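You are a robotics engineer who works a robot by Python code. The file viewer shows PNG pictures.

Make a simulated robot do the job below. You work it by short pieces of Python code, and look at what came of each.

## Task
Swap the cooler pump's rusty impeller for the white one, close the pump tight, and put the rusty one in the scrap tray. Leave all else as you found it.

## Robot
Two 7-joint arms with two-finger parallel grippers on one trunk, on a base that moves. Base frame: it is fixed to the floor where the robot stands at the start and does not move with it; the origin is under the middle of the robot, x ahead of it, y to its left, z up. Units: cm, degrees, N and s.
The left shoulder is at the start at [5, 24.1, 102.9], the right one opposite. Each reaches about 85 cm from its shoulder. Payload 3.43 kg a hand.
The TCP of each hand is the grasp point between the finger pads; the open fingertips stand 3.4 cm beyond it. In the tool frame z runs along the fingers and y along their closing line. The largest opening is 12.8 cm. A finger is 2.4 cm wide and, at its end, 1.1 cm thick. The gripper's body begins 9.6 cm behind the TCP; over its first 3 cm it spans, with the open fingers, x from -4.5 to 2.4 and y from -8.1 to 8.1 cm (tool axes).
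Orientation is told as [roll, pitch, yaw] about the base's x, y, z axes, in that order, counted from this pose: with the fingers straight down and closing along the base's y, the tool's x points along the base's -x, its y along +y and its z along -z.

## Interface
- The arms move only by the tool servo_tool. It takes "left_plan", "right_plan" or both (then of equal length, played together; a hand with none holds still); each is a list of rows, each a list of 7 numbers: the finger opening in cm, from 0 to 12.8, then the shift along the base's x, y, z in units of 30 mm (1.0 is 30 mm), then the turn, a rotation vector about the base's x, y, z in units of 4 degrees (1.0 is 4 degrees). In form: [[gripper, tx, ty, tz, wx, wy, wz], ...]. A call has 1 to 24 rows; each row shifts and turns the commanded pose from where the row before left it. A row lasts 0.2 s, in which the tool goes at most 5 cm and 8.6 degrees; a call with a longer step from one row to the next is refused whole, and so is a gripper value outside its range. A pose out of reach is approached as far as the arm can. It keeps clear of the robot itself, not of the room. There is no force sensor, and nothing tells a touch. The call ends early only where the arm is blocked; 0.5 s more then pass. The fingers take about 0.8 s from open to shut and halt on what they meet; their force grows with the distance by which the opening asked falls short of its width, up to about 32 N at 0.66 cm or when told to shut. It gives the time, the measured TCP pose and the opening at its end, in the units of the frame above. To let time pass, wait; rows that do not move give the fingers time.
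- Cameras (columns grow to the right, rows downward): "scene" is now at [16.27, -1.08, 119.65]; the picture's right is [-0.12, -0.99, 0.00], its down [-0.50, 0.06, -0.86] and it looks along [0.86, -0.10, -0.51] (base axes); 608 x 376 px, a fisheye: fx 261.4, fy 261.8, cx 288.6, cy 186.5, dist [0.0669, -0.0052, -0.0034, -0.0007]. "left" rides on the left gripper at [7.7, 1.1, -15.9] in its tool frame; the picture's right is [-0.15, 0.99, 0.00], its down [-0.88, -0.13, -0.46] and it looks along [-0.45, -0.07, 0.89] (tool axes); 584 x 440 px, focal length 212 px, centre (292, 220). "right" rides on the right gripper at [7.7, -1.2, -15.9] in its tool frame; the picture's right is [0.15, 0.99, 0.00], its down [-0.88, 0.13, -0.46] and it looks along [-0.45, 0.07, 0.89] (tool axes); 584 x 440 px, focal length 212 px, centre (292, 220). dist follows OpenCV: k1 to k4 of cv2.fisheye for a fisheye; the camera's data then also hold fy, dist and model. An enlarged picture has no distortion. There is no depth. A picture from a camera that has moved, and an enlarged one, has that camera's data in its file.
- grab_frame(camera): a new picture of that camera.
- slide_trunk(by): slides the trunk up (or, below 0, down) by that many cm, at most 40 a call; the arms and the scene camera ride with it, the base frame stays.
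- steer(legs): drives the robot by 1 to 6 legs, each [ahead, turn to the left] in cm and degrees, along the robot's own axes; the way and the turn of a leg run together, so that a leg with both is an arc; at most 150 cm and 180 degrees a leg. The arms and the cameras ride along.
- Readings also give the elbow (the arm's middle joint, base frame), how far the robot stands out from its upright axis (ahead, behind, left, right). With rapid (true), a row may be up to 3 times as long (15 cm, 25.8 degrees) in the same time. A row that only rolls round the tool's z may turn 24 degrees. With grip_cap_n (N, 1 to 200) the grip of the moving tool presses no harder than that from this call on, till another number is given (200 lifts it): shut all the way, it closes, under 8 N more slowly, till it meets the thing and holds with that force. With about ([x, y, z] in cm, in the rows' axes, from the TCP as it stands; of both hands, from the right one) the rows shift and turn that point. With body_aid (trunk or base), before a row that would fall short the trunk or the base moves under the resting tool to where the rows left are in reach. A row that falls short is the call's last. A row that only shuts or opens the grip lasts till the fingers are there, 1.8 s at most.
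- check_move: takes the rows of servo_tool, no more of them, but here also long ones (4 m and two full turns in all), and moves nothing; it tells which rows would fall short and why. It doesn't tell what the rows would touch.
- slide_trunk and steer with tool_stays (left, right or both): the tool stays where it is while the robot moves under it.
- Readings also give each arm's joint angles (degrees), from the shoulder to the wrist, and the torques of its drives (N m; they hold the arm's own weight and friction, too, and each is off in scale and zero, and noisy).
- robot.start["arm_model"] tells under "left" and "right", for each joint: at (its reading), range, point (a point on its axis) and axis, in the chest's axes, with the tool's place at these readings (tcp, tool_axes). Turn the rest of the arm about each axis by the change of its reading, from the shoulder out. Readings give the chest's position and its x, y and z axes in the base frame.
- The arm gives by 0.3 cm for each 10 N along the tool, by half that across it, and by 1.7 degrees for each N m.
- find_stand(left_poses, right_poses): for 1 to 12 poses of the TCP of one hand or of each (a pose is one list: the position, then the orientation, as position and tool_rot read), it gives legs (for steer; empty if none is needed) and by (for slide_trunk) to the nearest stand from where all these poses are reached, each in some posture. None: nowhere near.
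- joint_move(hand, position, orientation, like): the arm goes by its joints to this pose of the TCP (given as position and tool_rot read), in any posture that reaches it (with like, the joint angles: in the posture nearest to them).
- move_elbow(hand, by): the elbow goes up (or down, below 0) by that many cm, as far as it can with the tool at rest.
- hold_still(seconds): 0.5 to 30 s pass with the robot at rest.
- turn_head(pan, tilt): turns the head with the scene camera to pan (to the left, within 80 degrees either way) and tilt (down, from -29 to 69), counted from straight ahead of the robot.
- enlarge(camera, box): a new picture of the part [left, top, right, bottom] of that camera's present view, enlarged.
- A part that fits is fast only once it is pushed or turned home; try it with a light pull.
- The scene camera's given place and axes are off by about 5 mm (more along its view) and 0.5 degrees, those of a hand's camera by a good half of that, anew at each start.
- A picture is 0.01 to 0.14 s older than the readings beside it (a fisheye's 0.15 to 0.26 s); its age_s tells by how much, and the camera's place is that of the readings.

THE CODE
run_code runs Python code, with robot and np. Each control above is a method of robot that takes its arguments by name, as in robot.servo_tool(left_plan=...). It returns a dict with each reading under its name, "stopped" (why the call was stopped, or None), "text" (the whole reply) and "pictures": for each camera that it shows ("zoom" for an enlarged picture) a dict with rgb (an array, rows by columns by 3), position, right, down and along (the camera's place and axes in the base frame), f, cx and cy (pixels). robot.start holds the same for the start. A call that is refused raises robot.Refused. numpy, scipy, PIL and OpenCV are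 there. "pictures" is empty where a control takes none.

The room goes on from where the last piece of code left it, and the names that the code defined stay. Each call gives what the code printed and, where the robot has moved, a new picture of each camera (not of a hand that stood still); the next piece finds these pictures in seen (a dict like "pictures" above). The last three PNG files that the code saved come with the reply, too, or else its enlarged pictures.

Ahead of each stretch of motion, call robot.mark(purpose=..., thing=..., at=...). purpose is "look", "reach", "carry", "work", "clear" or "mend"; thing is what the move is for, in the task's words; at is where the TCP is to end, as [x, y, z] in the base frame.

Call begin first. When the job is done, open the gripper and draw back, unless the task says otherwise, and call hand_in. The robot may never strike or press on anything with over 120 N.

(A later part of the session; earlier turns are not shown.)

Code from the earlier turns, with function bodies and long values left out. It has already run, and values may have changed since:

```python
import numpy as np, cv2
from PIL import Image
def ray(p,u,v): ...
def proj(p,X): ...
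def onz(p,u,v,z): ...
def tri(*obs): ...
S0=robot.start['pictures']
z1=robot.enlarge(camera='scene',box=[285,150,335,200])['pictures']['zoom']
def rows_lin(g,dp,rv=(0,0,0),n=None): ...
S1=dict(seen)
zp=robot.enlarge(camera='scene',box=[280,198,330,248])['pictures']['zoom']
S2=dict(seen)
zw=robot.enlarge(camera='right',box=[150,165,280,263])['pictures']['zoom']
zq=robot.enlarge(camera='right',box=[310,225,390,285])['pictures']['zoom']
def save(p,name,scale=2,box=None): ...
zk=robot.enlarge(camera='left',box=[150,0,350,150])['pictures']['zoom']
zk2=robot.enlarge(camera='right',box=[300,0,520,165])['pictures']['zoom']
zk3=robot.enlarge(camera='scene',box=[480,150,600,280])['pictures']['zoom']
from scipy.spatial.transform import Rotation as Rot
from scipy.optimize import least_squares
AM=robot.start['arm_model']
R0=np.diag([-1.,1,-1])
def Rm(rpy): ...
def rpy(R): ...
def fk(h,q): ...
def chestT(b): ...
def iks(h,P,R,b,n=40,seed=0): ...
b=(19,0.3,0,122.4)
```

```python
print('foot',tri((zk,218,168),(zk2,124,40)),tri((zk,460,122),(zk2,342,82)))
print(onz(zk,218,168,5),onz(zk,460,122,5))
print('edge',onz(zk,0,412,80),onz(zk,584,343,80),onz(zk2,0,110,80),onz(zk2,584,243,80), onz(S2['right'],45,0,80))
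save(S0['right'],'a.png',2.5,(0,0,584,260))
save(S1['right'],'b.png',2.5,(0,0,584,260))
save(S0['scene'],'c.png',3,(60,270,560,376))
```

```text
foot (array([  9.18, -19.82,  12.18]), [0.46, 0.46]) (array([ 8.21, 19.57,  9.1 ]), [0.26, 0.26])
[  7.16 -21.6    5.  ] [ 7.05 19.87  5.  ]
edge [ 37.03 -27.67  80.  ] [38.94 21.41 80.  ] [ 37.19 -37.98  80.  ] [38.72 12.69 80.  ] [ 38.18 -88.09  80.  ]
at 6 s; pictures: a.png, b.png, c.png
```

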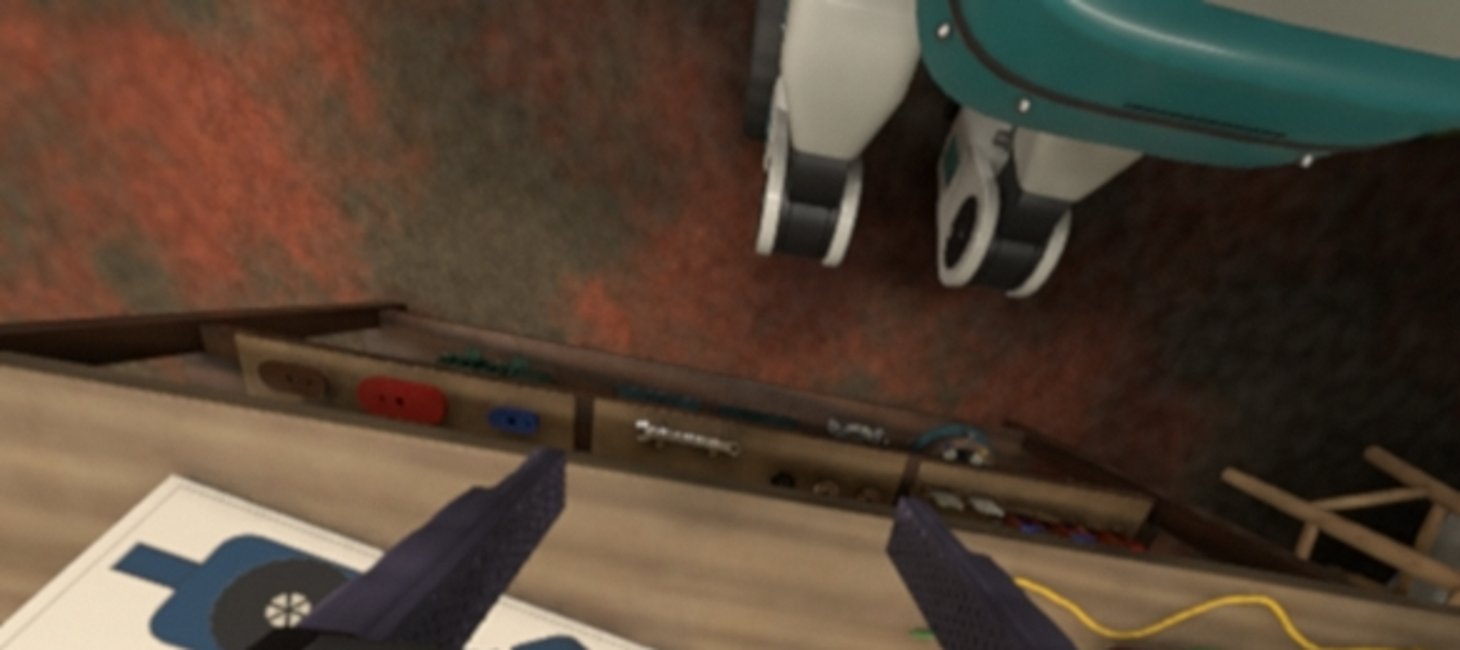

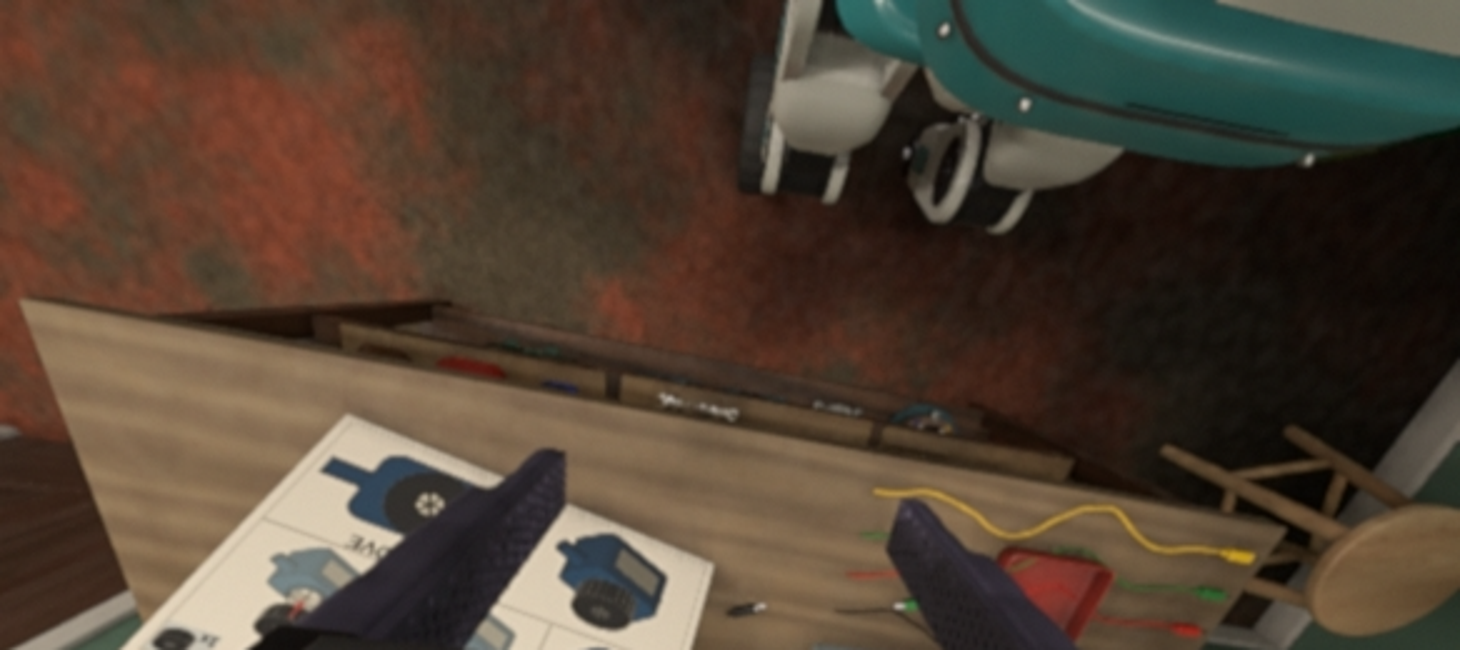

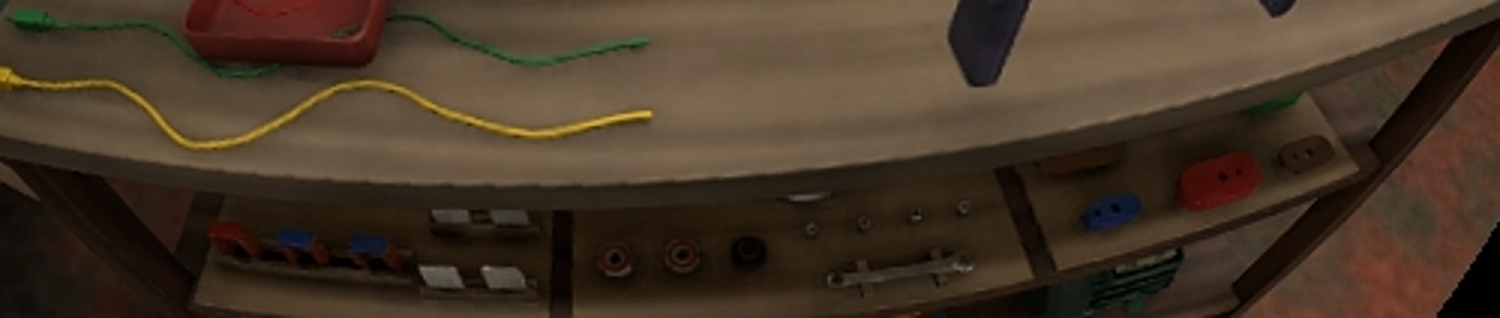

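```python
robot.mark(purpose='reach',thing='cooler pump',at=[63.4,1.5,119.6])
r=robot.steer(legs=[[19.5,-6]])
print(r['text'])
```

```text
time_s: 11.4
left_position: [56.0, 3.93, 119.6]
left_tool_rot: [0.0, 0.0, -3.6]
left_opening: 12.79
left_joint angles: [121.4, 21.4, -94.3, 87.4, 119.0, -98.5, 67.1]
left_joint torques: [13.59, 0.78, 5.62, -2.73, 0.08, 0.09, 0.01]
left_elbow: [44.48, 31.06, 137.99]
right_position: [67.31, -40.37, 120.25]
right_tool_rot: [-0.1, -0.2, -3.5]
right_opening: 12.78
right_joint angles: [-67.0, 146.6, 87.2, 43.5, -84.1, 110.7, -169.4]
right_joint torques: [12.36, 1.21, 5.79, -0.37, -0.06, -0.06, 0.02]
right_elbow: [39.5, -41.73, 133.03]
trunk travel left (down, up): [-39.7, 0.4]
robot x, y, heading: [12.25, -0.49, -3.5]
stands out: [62.3, 28.0, 39.7, 45.3]
chest position: [12.08, -0.42, 122.58]
chest axes: [[0.998, -0.0638, 0.0], [0.0638, 0.998, 0.0], [0.0, 0.0, 1.0]]
head pan, tilt: [-6.6, 30.5]
stopped in leg 1: the robot was blocked (the scanner: something stands in the base's way); the commanded pose is now the measured one
at 11 s; pictures: scene, right, left
```

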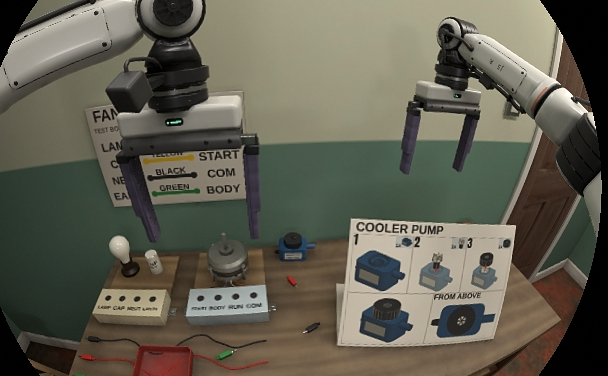

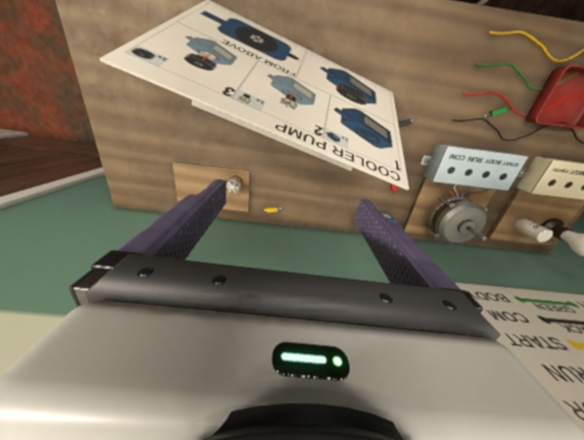

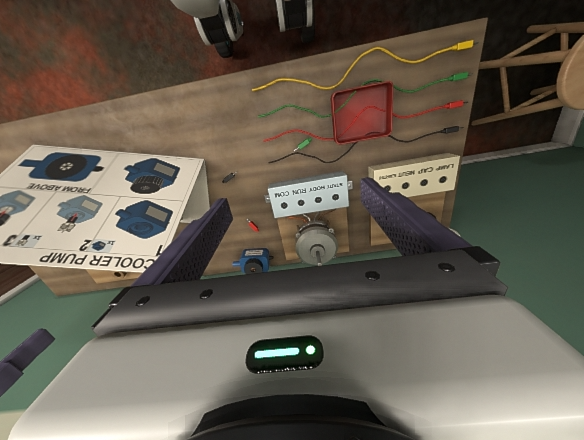

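```python
S3=dict(seen)
zw2=robot.enlarge(camera='right',box=[185,150,282,223])['pictures']['zoom']
zl=robot.enlarge(camera='left',box=[205,215,302,288])['pictures']['zoom']
zp3=robot.enlarge(camera='scene',box=[270,222,320,272])['pictures']['zoom']
```

```text
at 11 s; pictures: 040_zoom.png, 041_zoom.png, 042_zoom.png
```

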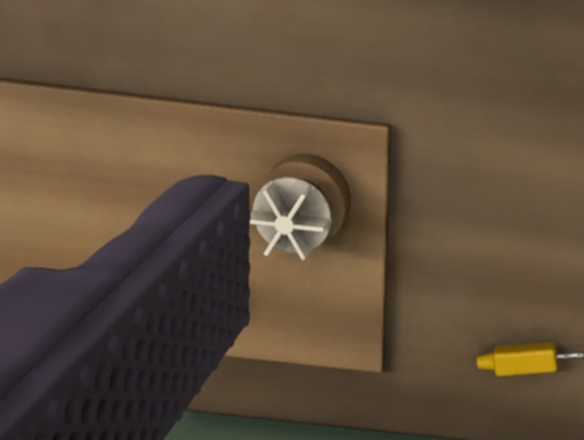

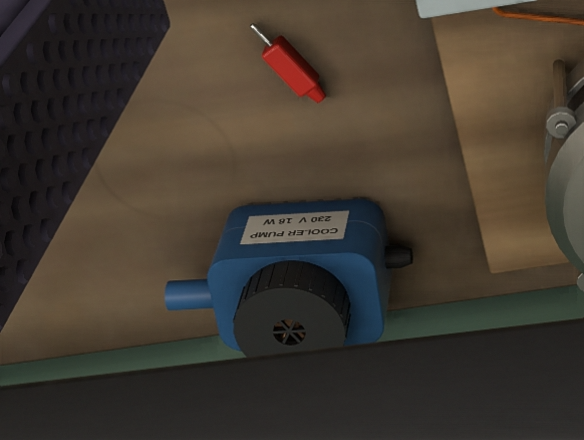

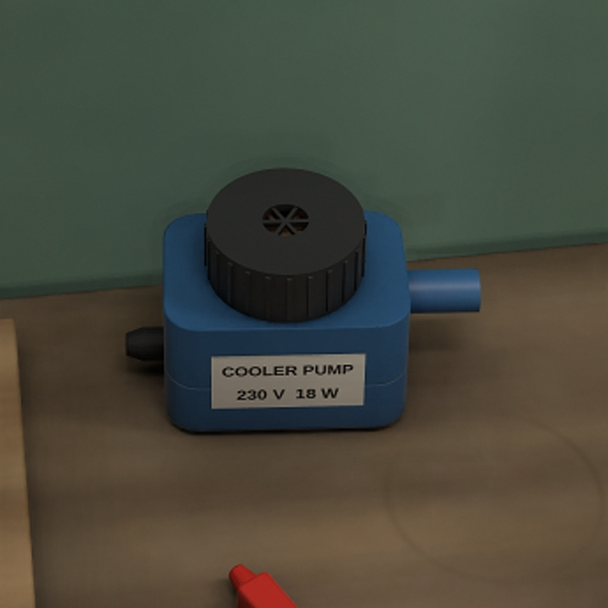

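```python
print('cap',tri((z1,269,184),(zp,293,226),(zp3,286,220)),tri((zl,289,331),(zq,315,277)),tri((z1,269,184),(zp,293,226),(zp3,286,220),(zl,289,331),(zq,315,277)))
print('labTL',tri((z1,190,310),(zp,224,342),(zp3,211,356)),tri((zl,344,238),(zq,381,186)),tri((z1,190,310),(zp,224,342),(zp3,211,356),(zl,344,238),(zq,381,186)))
print('labTR',tri((z1,344,312),(zp,360,344),(zp3,366,354)),tri((zl,240,244),(zq,264,156)),tri((z1,344,312),(zp,360,344),(zp3,366,354),(zl,240,244),(zq,264,156)))
print('pipe',tri((z1,461,275),(zp,464,299),(zp3,480,290),(zl,165,295),(zq,144,190)))
print('gland',tri((z1,107,326),(zp,149,338),(zp3,127,346),(zl,413,255)))
print('woodcorner',tri((zw,368,156),(zw2,390,125)),tri((zw,360,317),(zw2,383,371)),'yellow',tri((zw,427,316),(zw2,477,362)))
print('vane tip',tri((zw,302,251),(zw2,304,259)),tri((zw,321,232),(zw2,322,229)))
print([onz(zw2,284,225,z) for z in (84,85,86,87)])
print('board top', tri((S3['right'],409,189),(S2['right'],361,249),(S3['scene'],350,218)),tri((S3['right'],100,59),(S2['right'],90,131),(S3['scene'],516,225)))
print('foot',onz(S3['right'],192,105,80.3),onz(S3['right'],352,170,80.3))
```

```text
cap (array([ 85.67, -14.36,  86.86]), [0.07, 0.09, 0.09]) (array([ 86.29, -14.42,  87.07]), [0.01, 0.01]) (array([ 86.38, -14.45,  86.56]), [0.11, 0.28, 0.2, 0.28, 0.29])
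labTL (array([ 83.2 , -11.35,  83.48]), [0.06, 0.11, 0.11]) (array([ 83.88, -11.42,  83.62]), [0.01, 0.01]) (array([ 83.95, -11.42,  83.1 ]), [0.09, 0.29, 0.2, 0.26, 0.29])
labTR (array([ 82.31, -16.46,  83.58]), [0.05, 0.06, 0.08]) (array([ 83.1 , -16.59,  83.68]), [0.0, 0.0]) (array([ 83.18, -16.62,  83.11]), [0.09, 0.27, 0.26, 0.29, 0.31])
pipe (array([ 85.35, -21.23,  83.23]), [0.12, 0.32, 0.26, 0.36, 0.44])
gland (array([87.56, -9.01, 80.49]), [0.19, 0.22, 0.23, 0.26])
woodcorner (array([ 73.97, -50.94,  81.87]), [0.06, 0.06]) (array([ 85.66, -51.32,  81.86]), [0.11, 0.11]) yellow (array([ 84.67, -46.86,  82.23]), [0.14, 0.14])
vane tip (array([ 78.72, -53.7 ,  86.19]), [0.11, 0.11]) (array([ 77.66, -52.94,  85.44]), [0.26, 0.26])
[array([ 78.06, -55.15,  84.  ]), array([ 77.71, -54.88,  85.  ]), array([ 77.35, -54.61,  86.  ]), array([ 76.99, -54.34,  87.  ])]
board top (array([ 68.56, -23.06, 106.23]), [0.36, 0.42, 0.12]) (array([ 56.05, -63.68, 106.03]), [0.08, 0.27, 0.2])
foot [ 60.12 -64.53  80.3 ] [ 71.93 -24.37  80.3 ]
at 11 s; pictures: none, as the robot has not moved
```

```python
def show(name,h,P,o,b,n=30,k=6,flt=None):
    s=iks(h,P,Rm(o),b,n=n)
    if flt: s=[x for x in s if flt(x[0])]
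    print(name,len(s))
    for q,pts,m in s[:k]: print('  ',q.round(0),'elb',pts[3].round(0),'wr',pts[5].round(0),round(m))
b=(11.5,-25,9,122.4)
show('pump','left',[82.4,-13.8,83.7],[0,-55,-9],b,flt=lambda q:q[5]<0)
show('hold','left',[45,-8,83.7],[0,-55,-55],b,flt=lambda q:q[5]<0)
show('tray','left',[52,20,87],[0,0,0],b,flt=lambda q:q[5]<0)
show('imp','right',[77.6,-54.7,88],[0,0,0],b,flt=lambda q:q[1]<90,k=10)
show('cap','right',[47,-11,88.5],[0,0,0],b,flt=lambda q:q[1]<90,k=10)
print(robot.find_stand(left_poses=[[82.4,-13.8,83.7,0,-55,-9],[45,-8,83.7,0,-55,-55]],right_poses=[[77.6,-54.7,88,0,0,0],[47,-11,88.5,0,0,0]])['text'])
```

```text
pump 4
   [ 61.   5. -86.  47.  17. -29.  63.] elb [ 39.   4. 107.] wr [ 63. -11.  97.] 28
   [ 58.   4. -78.  47.  15. -30.  56.] elb [ 39.   4. 106.] wr [ 63. -11.  97.] 27
   [  71.    3. -111.   47.   22.  -26.   84.] elb [ 41.   4. 112.] wr [ 63. -11.  97.] 26
   [ 38. -23.   7.  47. -11. -32. -14.] elb [ 34.  -9. 101.] wr [ 63. -11.  97.] 0
hold 4
   [-17.   5.   6. 120.  57. -80. -66.] elb [ 5.  1. 92.] wr [34.  8. 97.] 24
   [-18.   8.   5. 120.  58. -77. -64.] elb [ 5.  3. 93.] wr [34.  8. 97.] 24
   [  60.   65. -112.  120.  -13.   -5.   66.] elb [ 21.  29. 115.] wr [34.  8. 97.] 24
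   [ 42.  67. -90. 120.  49.  -8.  -1.] elb [ 18.  28. 112.] wr [34.  8. 97.] 24
tray 8
   [ 59.  61. -68.  90.  75. -84.  19.] elb [ 23.  28. 114.] wr [ 52.  20. 111.] 31
   [  30.   41.  -18.   90.   47. -108.    5.] elb [ 23.  21. 103.] wr [ 52.  20. 111.] 7
   [ 111.   52. -144.   90.  106.  -53.   18.] elb [ 28.  26. 128.] wr [ 52.  20. 111.] 3
   [  28.   35.  -11.   90.   39. -112.    1.] elb [ 24.  19. 101.] wr [ 52.  20. 111.] 3
   [ 111.   -7.  145.   90. -123.  -42.  -66.] elb [ 42.   2. 132.] wr [ 52.  20. 111.] 2
   [  28.   32.   -7.   90.   35. -114.   -2.] elb [ 24.  18. 100.] wr [ 52.  20. 111.] 1
imp 12
   [ 73.  34. -72.  39.  74. -84.  13.] elb [ 48. -60. 115.] wr [ 78. -55. 112.] 31
   [ 72.  34. -69.  39.  72. -85.  13.] elb [ 48. -59. 115.] wr [ 78. -55. 112.] 30
   [ 71.  33. -67.  39.  71. -86.  13.] elb [ 48. -59. 115.] wr [ 78. -55. 112.] 29
   [ 69.  32. -59.  39.  64. -88.  12.] elb [ 48. -59. 114.] wr [ 78. -55. 112.] 27
   [ 69.  -1.  61.  39. -55. -91. -23.] elb [ 49. -44. 112.] wr [ 78. -55. 112.] 22
   [  87.   -2.  115.   39. -108.  -72.  -26.] elb [ 51. -44. 120.] wr [ 78. -55. 112.] 21
   [ 91.  -0. 126.  40.  60.  69. 156.] elb [ 51. -45. 122.] wr [ 78. -55. 112.] 16
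   [ 92.   1. 132.  40.  54.  67. 157.] elb [ 51. -45. 122.] wr [ 78. -55. 112.] 15
   [  94.   29. -139.   39.  132.  -65.    8.] elb [ 50. -57. 123.] wr [ 78. -55. 112.] 8
   [  75.   34.  -78.   40. -101.   83. -167.] elb [ 48. -60. 116.] wr [ 78. -55. 112.] 5
cap 9
   [  77.   -1.  -95.   87. -103.   85.  -81.] elb [ 50. -41. 115.] wr [ 47. -11. 112.] 22
   [  66.   -1.  -83.   88. -115.   96.  -85.] elb [ 48. -41. 110.] wr [ 47. -11. 112.] 19
   [  91.   -4. -110.   87.   92.  -70.  100.] elb [ 50. -39. 122.] wr [ 47. -11. 112.] 19
   [  55.   -4.  -72.   87.   53. -105.   89.] elb [ 45. -40. 105.] wr [ 47. -11. 112.] 10
   [  55.   -4.  -72.   87.   53. -106.   89.] elb [ 45. -40. 105.] wr [ 47. -11. 112.] 9
   [  52.   -5.  -68.   88.   49. -108.   87.] elb [ 44. -40. 104.] wr [ 47. -11. 112.] 7
   [ 114.  -19. -135.   87.  127.  -44.   89.] elb [ 45. -33. 133.] wr [ 47. -11. 112.] 4
   [  45.   -8.  -60.   87.   38. -114.   80.] elb [ 41. -38. 101.] wr [ 47. -11. 112.] 1
   [  43.   -9.  -59.   87.   35. -115.   79.] elb [ 40. -38. 101.] wr [ 47. -11. 112.] 0
legs: None
by: None
at 11 s; pictures: scene
```

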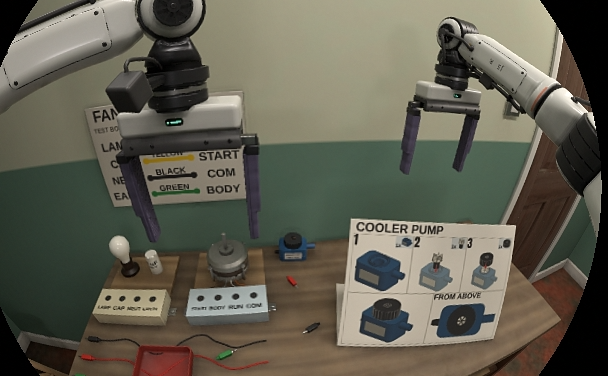

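```python
def ik_near(h,P,R,b,q0,w=0.02):
    c,Rc=chestT(b);Pl=Rc.T@(np.array(P)-c);Rl=Rc.T@R
    rg=np.array(AM[h]['range']);q0=np.clip(np.array(q0,float),rg[:,0]+.1,rg[:,1]-.1)
    def f(q):
        p,Rr,_=fk(h,q);return np.r_[p-Pl,20*Rot.from_matrix(Rr@Rl.T).as_rotvec(),w*0.1*(q-q0)]
    s=least_squares(f,q0,bounds=(rg[:,0],rg[:,1]))
    return s.x,np.linalg.norm(s.fun[:6])
def simj(h,qa,qb,b,n=10):
    c,Rc=chestT(b)
    for t in np.linspace(0,1,n+1):
        p,R,pts=fk(h,qa+(qb-qa)*t); 
        print(round(t,1),(Rc@p+c).round(0),'z-axis',(Rc@R[:,2]).round(2),'elb',(Rc@pts[3]+c).round(0),'wr',(Rc@pts[5]+c).round(0))
bc=(12.08,-0.42,-3.6,122.58)
qa=np.array(r['right_joint angles'])
for P,yaw in [([44,-28,120],-60),([40,-36,120],-90)]:
    q,e=ik_near('right',P,Rm([0,0,yaw]),bc,[105,45,-80,95,-70,95,-70]);print(q.round(0),e)
    simj('right',qa,q,bc)
```

```text
[116.  59. -78. 117. -60. 113. -58.] 0.00041097455655502156
0.0 [ 67. -40. 120.] z-axis [ 0.   -0.01 -1.  ] elb [ 39. -42. 133.] wr [ 67. -40. 144.]
0.1 [ 62. -49. 129.] z-axis [ 0.1  -0.15 -0.98] elb [ 33. -45. 138.] wr [ 60. -45. 152.]
0.2 [ 54. -56. 133.] z-axis [ 0.13 -0.19 -0.97] elb [ 26. -49. 140.] wr [ 51. -51. 155.]
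0.3 [ 47. -61. 132.] z-axis [ 0.15 -0.15 -0.98] elb [ 19. -51. 139.] wr [ 43. -57. 155.]
0.4 [ 42. -62. 128.] z-axis [ 0.17 -0.03 -0.99] elb [ 14. -53. 135.] wr [ 38. -61. 151.]
0.5 [ 41. -60. 122.] z-axis [ 0.18  0.13 -0.97] elb [ 13. -55. 130.] wr [ 37. -63. 145.]
0.6 [ 43. -55. 118.] z-axis [ 0.17  0.27 -0.95] elb [ 14. -56. 125.] wr [ 39. -61. 141.]
0.7 [ 46. -47. 117.] z-axis [ 0.12  0.36 -0.92] elb [ 18. -56. 122.] wr [ 43. -56. 139.]
0.8 [ 47. -39. 118.] z-axis [ 0.04  0.35 -0.93] elb [ 23. -55. 122.] wr [ 46. -47. 140.]
0.9 [ 46. -32. 119.] z-axis [-0.01  0.23 -0.97] elb [ 27. -54. 125.] wr [ 46. -38. 142.]
1.0 [ 44. -28. 120.] z-axis [-0.  0. -1.] elb [ 30. -51. 131.] wr [ 44. -28. 144.]
[ 139.   75. -100.  120.  -59.  115.  -43.] 0.0018716989806141352
0.0 [ 67. -40. 120.] z-axis [ 0.   -0.01 -1.  ] elb [ 39. -42. 133.] wr [ 67. -40. 144.]
0.1 [ 62. -48. 130.] z-axis [ 0.1  -0.18 -0.98] elb [ 33. -45. 139.] wr [ 59. -44. 153.]
0.2 [ 53. -55. 135.] z-axis [ 0.14 -0.27 -0.95] elb [ 25. -47. 142.] wr [ 50. -49. 158.]
0.3 [ 45. -60. 135.] z-axis [ 0.14 -0.24 -0.96] elb [ 17. -50. 141.] wr [ 42. -55. 158.]
0.4 [ 39. -63. 131.] z-axis [ 0.16 -0.13 -0.98] elb [ 12. -52. 137.] wr [ 35. -60. 154.]
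0.5 [ 37. -62. 126.] z-axis [ 0.18  0.02 -0.98] elb [  9. -54. 132.] wr [ 33. -62. 149.]
0.6 [ 38. -58. 121.] z-axis [ 0.18  0.18 -0.97] elb [  9. -55. 128.] wr [ 34. -62. 144.]
0.7 [ 40. -51. 118.] z-axis [ 0.14  0.28 -0.95] elb [ 12. -56. 124.] wr [ 37. -58. 141.]
0.8 [ 42. -45. 118.] z-axis [ 0.08  0.28 -0.96] elb [ 16. -56. 124.] wr [ 40. -51. 141.]
0.9 [ 42. -39. 119.] z-axis [ 0.02  0.19 -0.98] elb [ 19. -55. 126.] wr [ 41. -44. 142.]
1.0 [ 40. -36. 120.] z-axis [ 0.  0. -1.] elb [ 21. -55. 130.] wr [ 40. -36. 144.]
at 11 s; pictures: none, as the robot has not moved
```

```python
q,e=ik_near('right',[45,-42,119],Rm([0,0,-110]),bc,[125,60,-105,100,-70,100,-30]);print(q.round(0),e)
simj('right',qa,q,bc,5)
robot.mark(purpose='reach',thing='pump cap',at=[45,-42,119])
try:
    r=robot.joint_move(hand='right',position=[45,-42,119],orientation=[0,0,-110],like=[float(x) for x in q])
    print(r['text'])
except robot.Refused as ex: print('refused',ex)
```

```text
[ 134.   75. -103.  107.  -69.  115.  -38.] 0.0003127255794160106
0.0 [ 67. -40. 120.] z-axis [ 0.   -0.01 -1.  ] elb [ 39. -42. 133.] wr [ 67. -40. 144.]
0.2 [ 53. -57. 135.] z-axis [ 0.12 -0.29 -0.95] elb [ 25. -47. 142.] wr [ 51. -50. 158.]
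0.4 [ 38. -66. 131.] z-axis [ 0.12 -0.17 -0.98] elb [ 12. -52. 137.] wr [ 35. -62. 154.]
0.6 [ 37. -63. 119.] z-axis [ 0.13  0.13 -0.98] elb [ 10. -55. 128.] wr [ 34. -66. 142.]
0.8 [ 44. -51. 115.] z-axis [ 0.06  0.24 -0.97] elb [ 16. -56. 124.] wr [ 42. -57. 138.]
1.0 [ 45. -42. 119.] z-axis [-0.  0. -1.] elb [ 21. -55. 129.] wr [ 45. -42. 143.]
time_s: 18.4
left_position: [56.01, 3.92, 119.61]
left_tool_rot: [0.0, 0.0, -3.6]
left_opening: 12.79
left_joint angles: [121.4, 21.4, -94.1, 87.2, 118.9, -98.7, 67.1]
left_joint torques: [13.76, 0.48, 5.64, -2.56, 0.03, 0.14, -0.01]
left_elbow: [44.04, 30.97, 137.65]
right_position: [44.9, -41.95, 119.01]
right_tool_rot: [0.0, 0.1, -110.0]
right_opening: 12.78
right_joint angles: [133.8, 74.7, -102.2, 106.7, -69.3, 115.2, -38.3]
right_joint torques: [5.82, -4.44, 7.79, -1.64, -0.06, -0.11, -0.06]
right_elbow: [21.39, -54.6, 128.95]
trunk travel left (down, up): [-39.7, 0.4]
robot x, y, heading: [12.25, -0.49, -3.5]
stands out: [48.0, 28.0, 39.6, 59.8]
chest position: [12.12, -0.33, 122.55]
chest axes: [[0.998, -0.0638, 0.0], [0.0638, 0.998, 0.0001], [0.0, -0.0001, 1.0]]
head pan, tilt: [-6.6, 30.5]
at 18 s; pictures: scene, right
```

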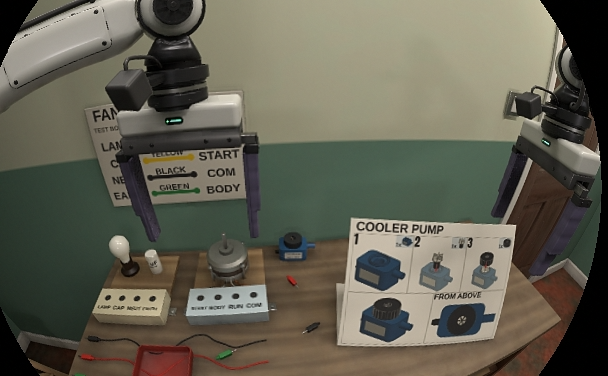

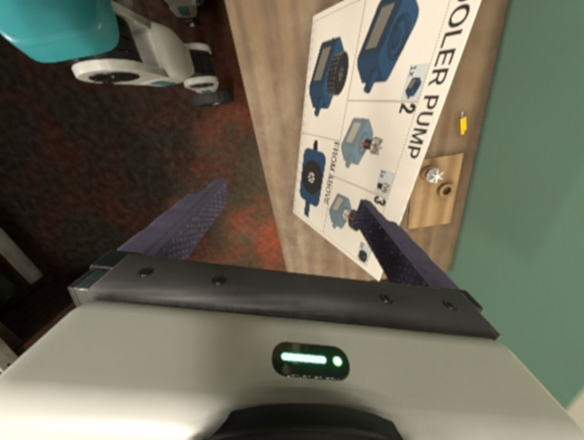

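```python
S4=dict(seen)
zw3=robot.enlarge(camera='right',box=[395,145,492,218])['pictures']['zoom']
zbase=robot.enlarge(camera='right',box=[0,0,260,195])['pictures']['zoom']
save(S4['right'],'a.png',2.2)
for uv in [(0,230),(42,288),(20,305),(60,290),(0,340),(232,98)]: print(uv,onz(S4['right'],*uv,0),onz(S4['right'],*uv,40))
Image.fromarray(zw3['rgb']).save('b.png');Image.fromarray(zbase['rgb']).save('c.png')
```

```text
(0, 230) [-177.56  -66.9     0.  ] [-111.03  -57.28   40.  ]
(42, 288) [-188.98 -122.68    0.  ] [-119.06  -96.5    40.  ]
(20, 305) [-223.1 -136.5    0. ] [-143.05 -106.22   40.  ]
(60, 290) [-175.59 -127.82    0.  ] [-109.64 -100.11   40.  ]
(0, 340) [-280.95 -175.12    0.  ] [-183.72 -133.37   40.  ]
(232, 98) [ 15.72 -21.25   0.  ] [ 24.87 -25.19  40.  ]
at 18 s; pictures: a.png, b.png, c.png
```

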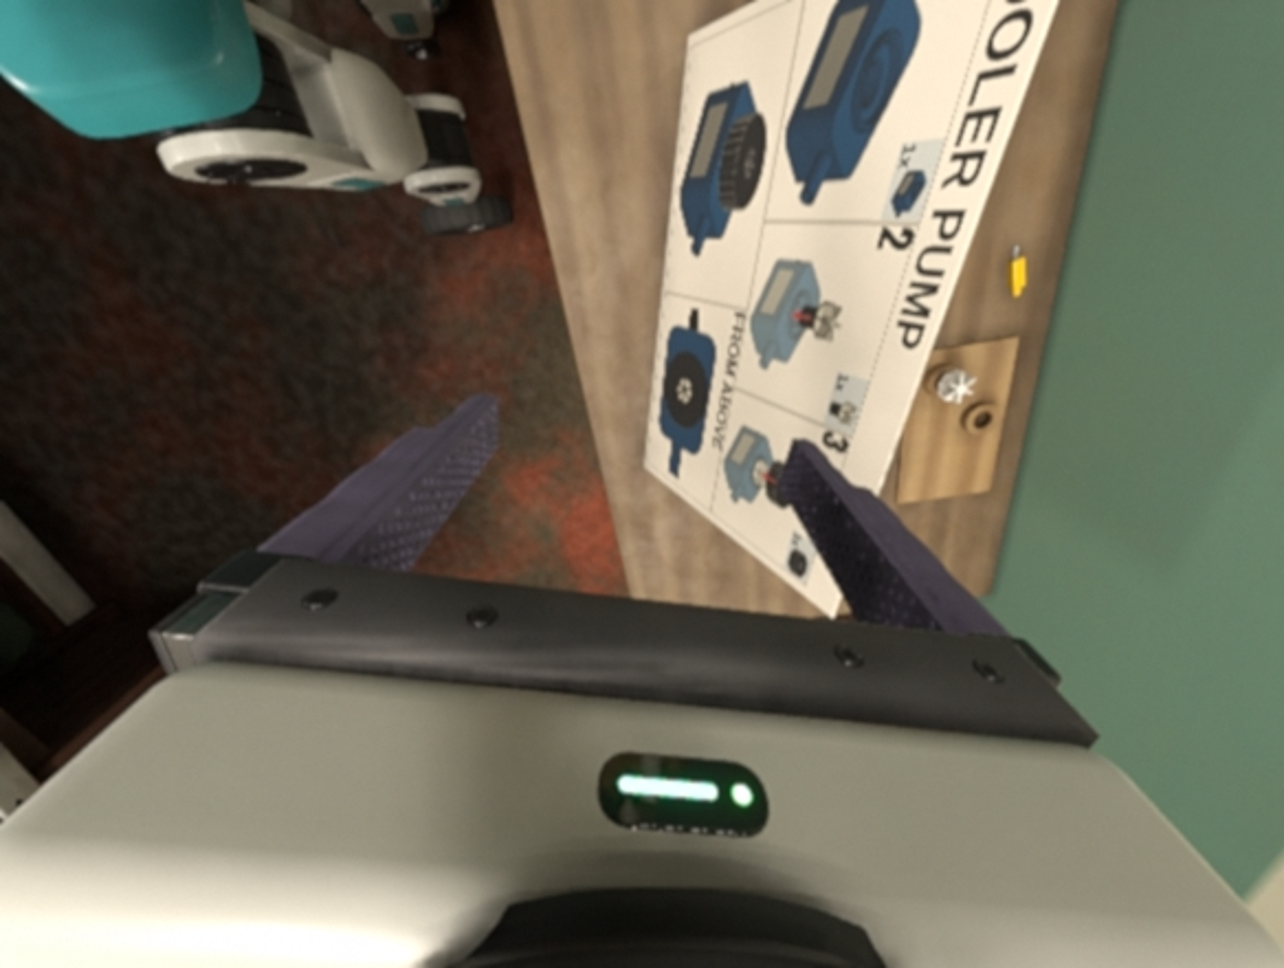

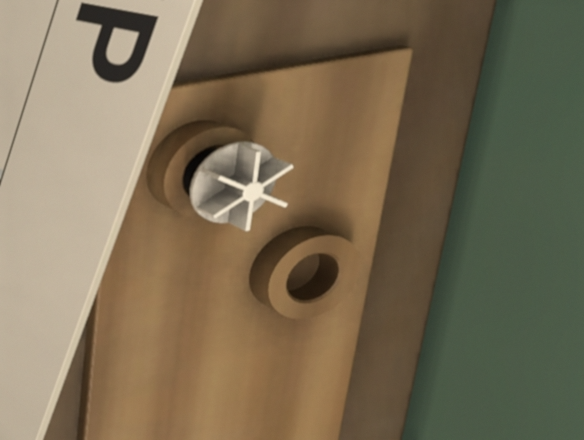

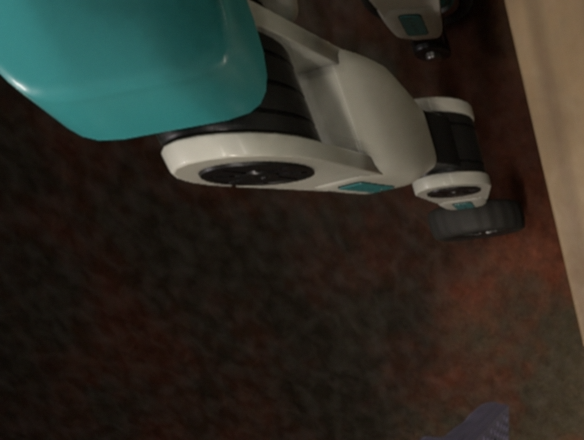

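```python
def drive_sim(s,legs):
    x,y,h=s
    for a,t in legs:
        tr=np.radians(t);ch=a*(np.sinc(tr/2/np.pi));d=np.radians(h)+tr/2
        x+=ch*np.cos(d);y+=ch*np.sin(d);h+=t
    return np.array([x,y,h])
s0=r['robot x, y, heading']
sol=least_squares(lambda v:drive_sim(s0,[[-7,72],[v[0],0],[0,-59.5],[v[1],0]])[:2]-[11.2,-24],[-20,10]).x
legs=[[-7,72],[round(float(sol[0]),1),0],[0,-59.5]]
print(legs,sol,drive_sim(s0,legs))
robot.mark(purpose='reach',thing='cooler pump',at=[53,-10,119.6])
r=robot.steer(legs=legs)
print(r['stopped'],r['robot x, y, heading'])
if r['stopped'] is None:
    s=r['robot x, y, heading']
    a=(11.2-s[0])/np.cos(np.radians((s[2]+9)/2))
    r=robot.steer(legs=[[float(a),float(9-s[2])]])
print(r['text'])
```

```text
[[-7, 72], [-23.7, 0], [0, -59.5]] [-23.73  13.33] [ -1.96 -26.06   9.  ]
None [-2.05, -25.72, 9.9]
time_s: 27.8
left_position: [53.09, -10.07, 119.58]
left_tool_rot: [0.0, 0.1, 8.8]
left_opening: 12.79
left_joint angles: [121.3, 21.4, -94.0, 87.3, 118.8, -98.7, 67.2]
left_joint torques: [13.78, 1.01, 5.83, -2.9, 0.11, 0.06, -0.04]
left_elbow: [36.17, 14.17, 137.65]
right_position: [52.46, -57.28, 119.04]
right_tool_rot: [0.0, 0.1, -97.5]
right_opening: 12.78
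right_joint angles: [133.5, 74.7, -101.9, 106.6, -69.4, 115.2, -38.3]
right_joint torques: [6.24, -4.74, 7.55, -1.75, 0.02, -0.06, 0.01]
right_elbow: [31.62, -74.62, 129.29]
trunk travel left (down, up): [-39.6, 0.5]
robot x, y, heading: [11.06, -23.62, 8.9]
stands out: [48.0, 28.0, 39.6, 59.8]
chest position: [11.19, -23.79, 122.52]
chest axes: [[0.9881, 0.1536, -0.0008], [-0.1536, 0.9881, 0.0], [0.0008, 0.0001, 1.0]]
head pan, tilt: [-6.6, 30.5]
at 28 s; pictures: scene, right, left
```

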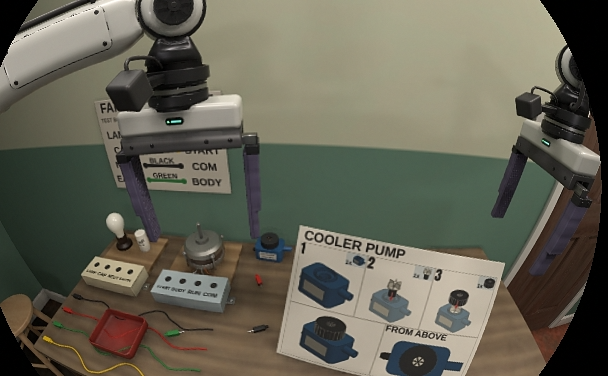

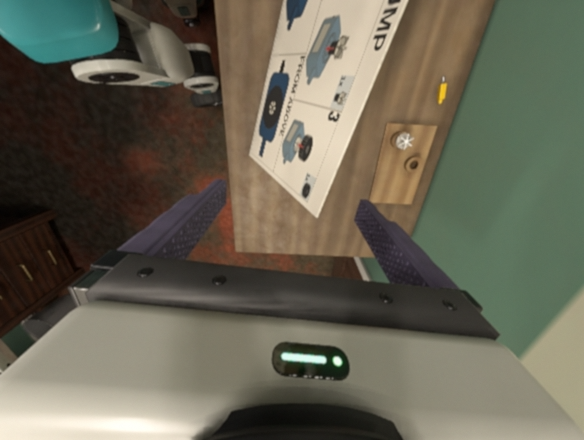

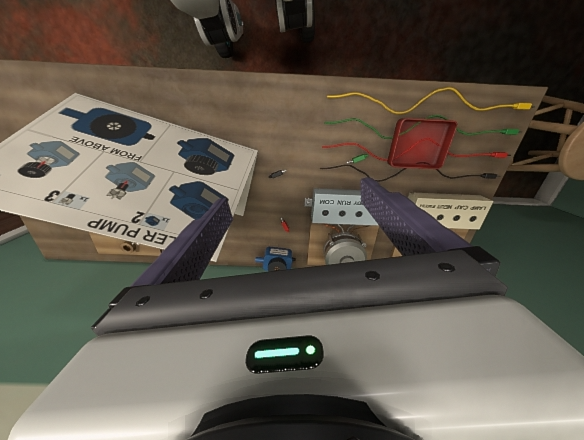

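```python
S5=dict(seen)
zl5=robot.enlarge(camera='left',box=[230,213,327,286])['pictures']['zoom']
zp5=robot.enlarge(camera='scene',box=[248,222,298,272])['pictures']['zoom']
zw5=robot.enlarge(camera='right',box=[360,115,457,188])['pictures']['zoom']
for X in ([86.29,-14.42,87.07],[83.88,-11.42,83.62],[83.1,-16.59,83.68]): print(proj(zl5,X),proj(zp5,X))
print(tri((zw2,284,225),(zw3,252,191)))
```

```text
[281.29 340.64] [280.02 202.53]
[344.55 257.27] [188.71 325.36]
[240.22 244.67] [338.48 345.01]
(array([ 77.52, -54.8 ,  85.46]), [0.05, 0.05])
at 28 s; pictures: 052_zoom.png, 053_zoom.png, 054_zoom.png
```

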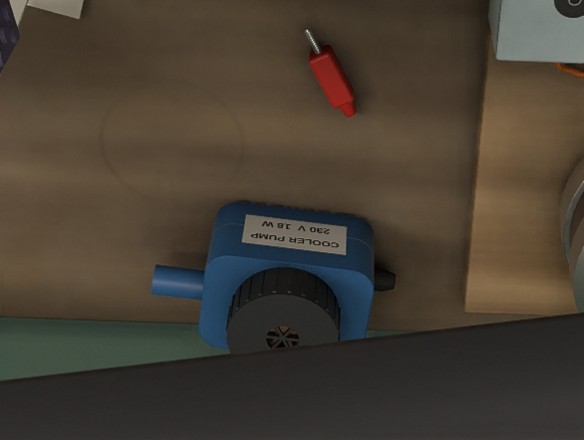

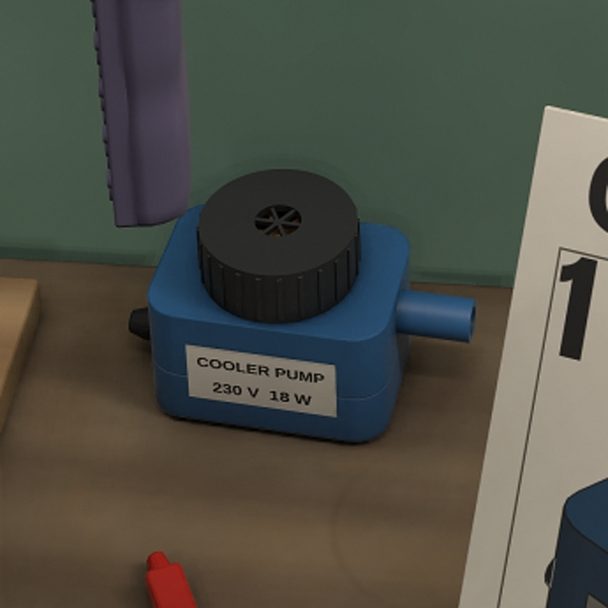

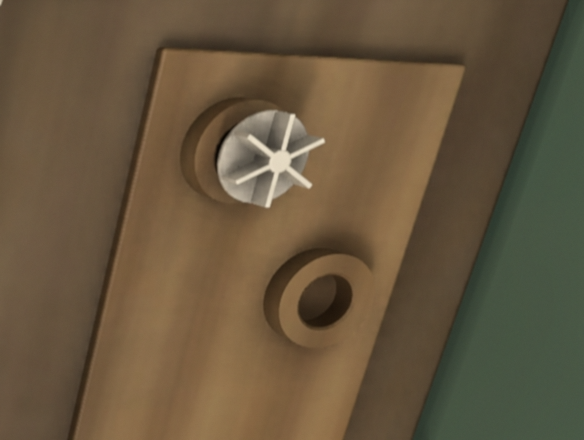

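```python
from scipy.spatial.transform import Slerp, RotationSpline
from scipy.interpolate import PchipInterpolator
def pose(h,rr=None):
    rr=rr or r
    return np.array(rr[h+'_position'],float),Rm(rr[h+'_tool_rot'])
def path(P0,Rr0,wps,step=3.2,astep=6.5,ease=True,n=None):
    """wps: list of (P,R); smooth path through them"""
    Ps=[np.array(P0,float)]+[np.array(w[0],float) for w in wps]
    Rs=Rot.from_matrix([Rr0]+[w[1] for w in wps])
    L=[0]
    for i in range(1,len(Ps)):
        L.append(L[-1]+max(np.linalg.norm(Ps[i]-Ps[i-1])/step,np.degrees((Rs[i]*Rs[i-1].inv()).magnitude())/astep,1e-3))
    L=np.array(L)
    if n is None: n=max(2,int(np.ceil(L[-1]*(1.15 if ease else 1)))+(1 if ease else 0))
    w=np.ones(n)
    if ease and n>=4: w[0]=.5;w[-1]=.35;w[-2]=.75
    t=np.r_[0,np.cumsum(w)]/w.sum()*L[-1];t[-1]=L[-1]
    return PchipInterpolator(L,np.array(Ps))(t),Slerp(L,Rs)(np.clip(t,0,L[-1])).as_matrix()
def torows(PP,RR,g):
    n=len(PP)-1
    gs=np.full(n,g,float) if np.isscalar(g) else np.linspace(g[0],g[1],n+1)[1:]
    return [[float(gs[i]),*map(float,(PP[i+1]-PP[i])/3),*map(float,Rot.from_matrix(RR[i+1]@RR[i].T).as_rotvec(degrees=True)/4)] for i in range(n)]
def grid(a,b,c,d=1.0):
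    f=lambda r_:np.linspace(r_[0],r_[1],max(2,int((r_[1]-r_[0])/d)+1))
    return np.array(np.meshgrid(f(a),f(b),f(c))).reshape(3,-1).T
def handpts(h,g):
    s=1 if h=='left' else -1
    pts=[grid((-4.5,2.4),(-8.1,8.1),(-17,-9.6)),grid((5.5,10.3),(s*1.1-2.4,s*1.1+2.4),(-19.5,-14.8))]
    for sg in (1,-1):
        pts.append(grid((-1.2,1.2),sorted((sg*g/2,sg*(g/2+1.1))),(-2,3.4)))
        pts.append(grid((-1.2,1.2),sorted((sg*g/2,sg*(g/2+1.8))),(-9.6,-2)))
    a=np.linspace(0,2*np.pi,16)
    for z in np.arange(-28,-16,1.5): pts.append(np.c_[5.3*np.cos(a),5.3*np.sin(a),np.full(16,z)])
    return np.vstack(pts)
bBL=np.array([54.3,-18.6,80.2]);bTL=np.array([68.3,-23.0,106.4]);bTR=np.array([55.8,-63.6,106.4])
be1=(bTR-bTL)/np.linalg.norm(bTR-bTL);be2=(bTL-bBL);be2-=be1*(be2@be1);be2/=np.linalg.norm(be2);be3=np.cross(be1,be2)
def boxd(X,lo,hi): return np.linalg.norm(np.maximum(np.maximum(np.array(lo)-X,X-np.array(hi)),0),axis=1)
def clear(X):
    B=(X-bBL)@np.c_[be1,be2,be3]
    return dict(board=boxd(B,[0,0,-.4],[42.6,30,.4]).min(),table=X[:,2].min()-80,wall=90.2-X[:,0].max(),
      box=boxd(X,[62.3,-4.6,80],[71,17,85.1]).min(),motor=boxd(X,[72,-1,80],[89,12,91]).min(),shaft=boxd(X,[82,4,80],[84.5,7,99]).min(),
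      red=boxd(X,[73,-14.5,80],[78.5,-11,81.3]).min(),black=boxd(X,[58,-17,80],[62,-11.5,81.3]).min(),tray=boxd(X,[46.5,14,80],[60,29,83]).min())
def chk(h,PP,RR,g):
    H=handpts(h,g);out={}
    for i,(P,R) in enumerate(zip(PP,RR)):
        for k,v in clear(H@R.T+P).items():
            if k not in out or v<out[k][0]: out[k]=(round(float(v),1),i)
    return out
C0=np.array([86.35,-14.4,80]);psi=-8.6
Rg=Rm([0,-55,psi]);ax=Rg[:,2]
Rz=lambda a:Rot.from_euler('z',a,degrees=True).as_matrix()
G=C0+Rz(psi)@[-1.0,0,1.7]-3.4*ax
pre=G-6*ax+[0,0.6,2]
print(G,pre)
P,R=pose('left')
PP,RR=path(P,R,[([69,-8.5,104],Rm([0,-40,-4])),(pre,Rg)])
rows=torows(PP,RR,(12.8,10.5))
print(len(rows),chk('left',PP,RR,12));print(chk('left',*path(pre,Rg,[(G,Rg)]),10.5))
P2,R2=path(pre,Rg,[(G,Rg)])
print(robot.check_move(left_plan=rows+torows(P2,R2,10.5))['text'])
```

```text
[ 82.61 -13.83  83.65] [ 77.75 -12.5   89.09]
16 {'board': (2.7, 16), 'table': (6.2, 16), 'wall': (8.0, 16), 'box': (4.8, 16), 'motor': (2.6, 14), 'shaft': (8.1, 12), 'red': (6.5, 16), 'black': (7.9, 16), 'tray': (21.3, 16)}
{'board': (2.5, 1), 'table': (0.7, 4), 'wall': (3.2, 4), 'box': (2.7, 3), 'motor': (2.7, 1), 'shaft': (9.7, 4), 'red': (4.5, 4), 'black': (3.5, 4), 'tray': (21.2, 2)}
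every row is in reach
at 28 s; pictures: scene
```

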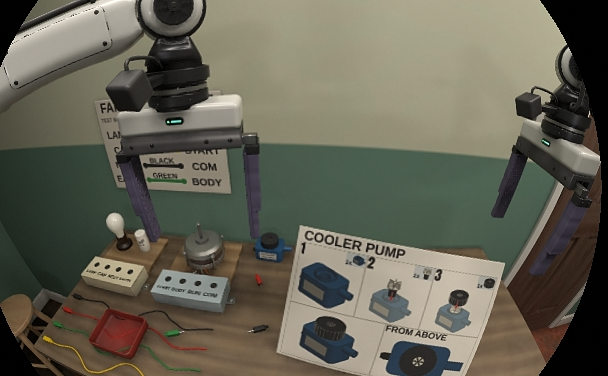

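```python
robot.mark(purpose='reach',thing='cooler pump',at=[float(x) for x in G])
r=robot.servo_tool(left_plan=rows)
print(r['text'])
```

```text
time_s: 31.5
left_position: [77.53, -12.48, 89.06]
left_tool_rot: [0.1, -55.4, -8.6]
left_opening: 10.48
left_joint angles: [78.1, 13.8, -111.2, 73.3, 18.8, -39.7, 90.2]
left_joint torques: [16.66, 0.25, 6.3, 0.2, -0.59, 0.1, -0.03]
left_elbow: [40.88, 10.95, 115.67]
right_position: [52.43, -57.28, 119.07]
right_tool_rot: [0.0, 0.1, -97.5]
right_opening: 12.78
right_joint angles: [133.2, 75.1, -102.1, 107.2, -69.7, 114.7, -38.3]
right_joint torques: [6.46, -4.97, 7.55, -1.48, -0.02, -0.08, 0.02]
right_elbow: [31.77, -74.56, 129.09]
left joints allow a turn about the tool's z of: [300.0, -170.0]
trunk travel left (down, up): [-39.6, 0.5]
robot x, y, heading: [11.11, -23.61, 8.9]
stands out: [72.5, 28.0, 36.9, 59.9]
chest position: [11.33, -23.69, 122.87]
chest axes: [[0.9881, 0.1536, 0.0], [-0.1536, 0.9881, 0.0], [0.0, 0.0, 1.0]]
head pan, tilt: [-6.6, 30.5]
at 32 s; pictures: scene, left
```

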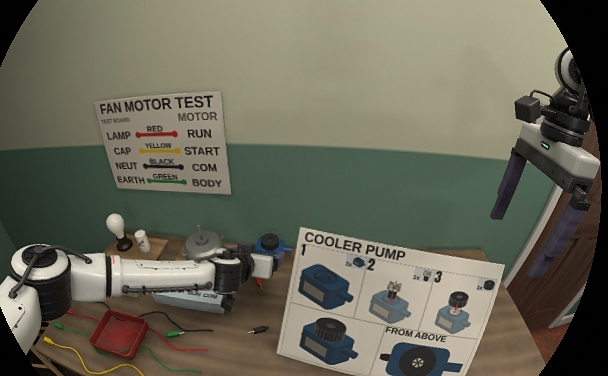

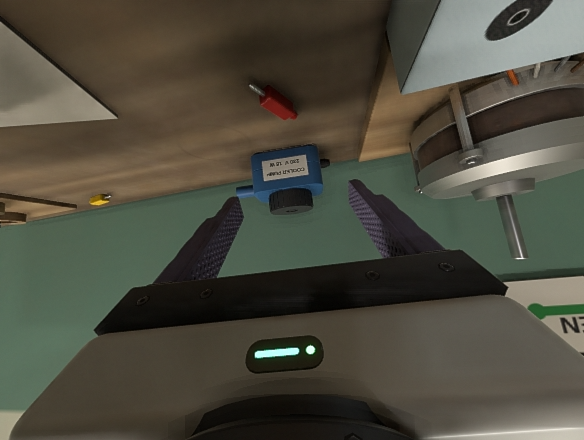

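```python
S6=dict(seen)
zl6=robot.enlarge(camera='left',box=[228,138,338,221])['pictures']['zoom']
zf6=robot.enlarge(camera='left',box=[205,150,385,285])['pictures']['zoom']
zp6=robot.enlarge(camera='scene',box=[235,225,305,295])['pictures']['zoom']
for X in ([86.29,-14.42,87.07],[83.88,-11.42,83.62],[83.1,-16.59,83.68]): print(proj(zl6,X))
P,R=pose('left')
for s in (1,-1):
    for x in (1.2,-1.2): print(s,x,proj(zf6,P+R@[x,s*10.48/2,3.4]))
```

```text
[335.36 388.35]
[424.31 193.72]
[186.7  230.94]
1 1.2 [457.15 101.1 ]
1 -1.2 [459.7  177.82]
-1 1.2 [101.31 151.24]
-1 -1.2 [121.68 222.83]
at 32 s; pictures: 059_zoom.png, 060_zoom.png, 061_zoom.png
```

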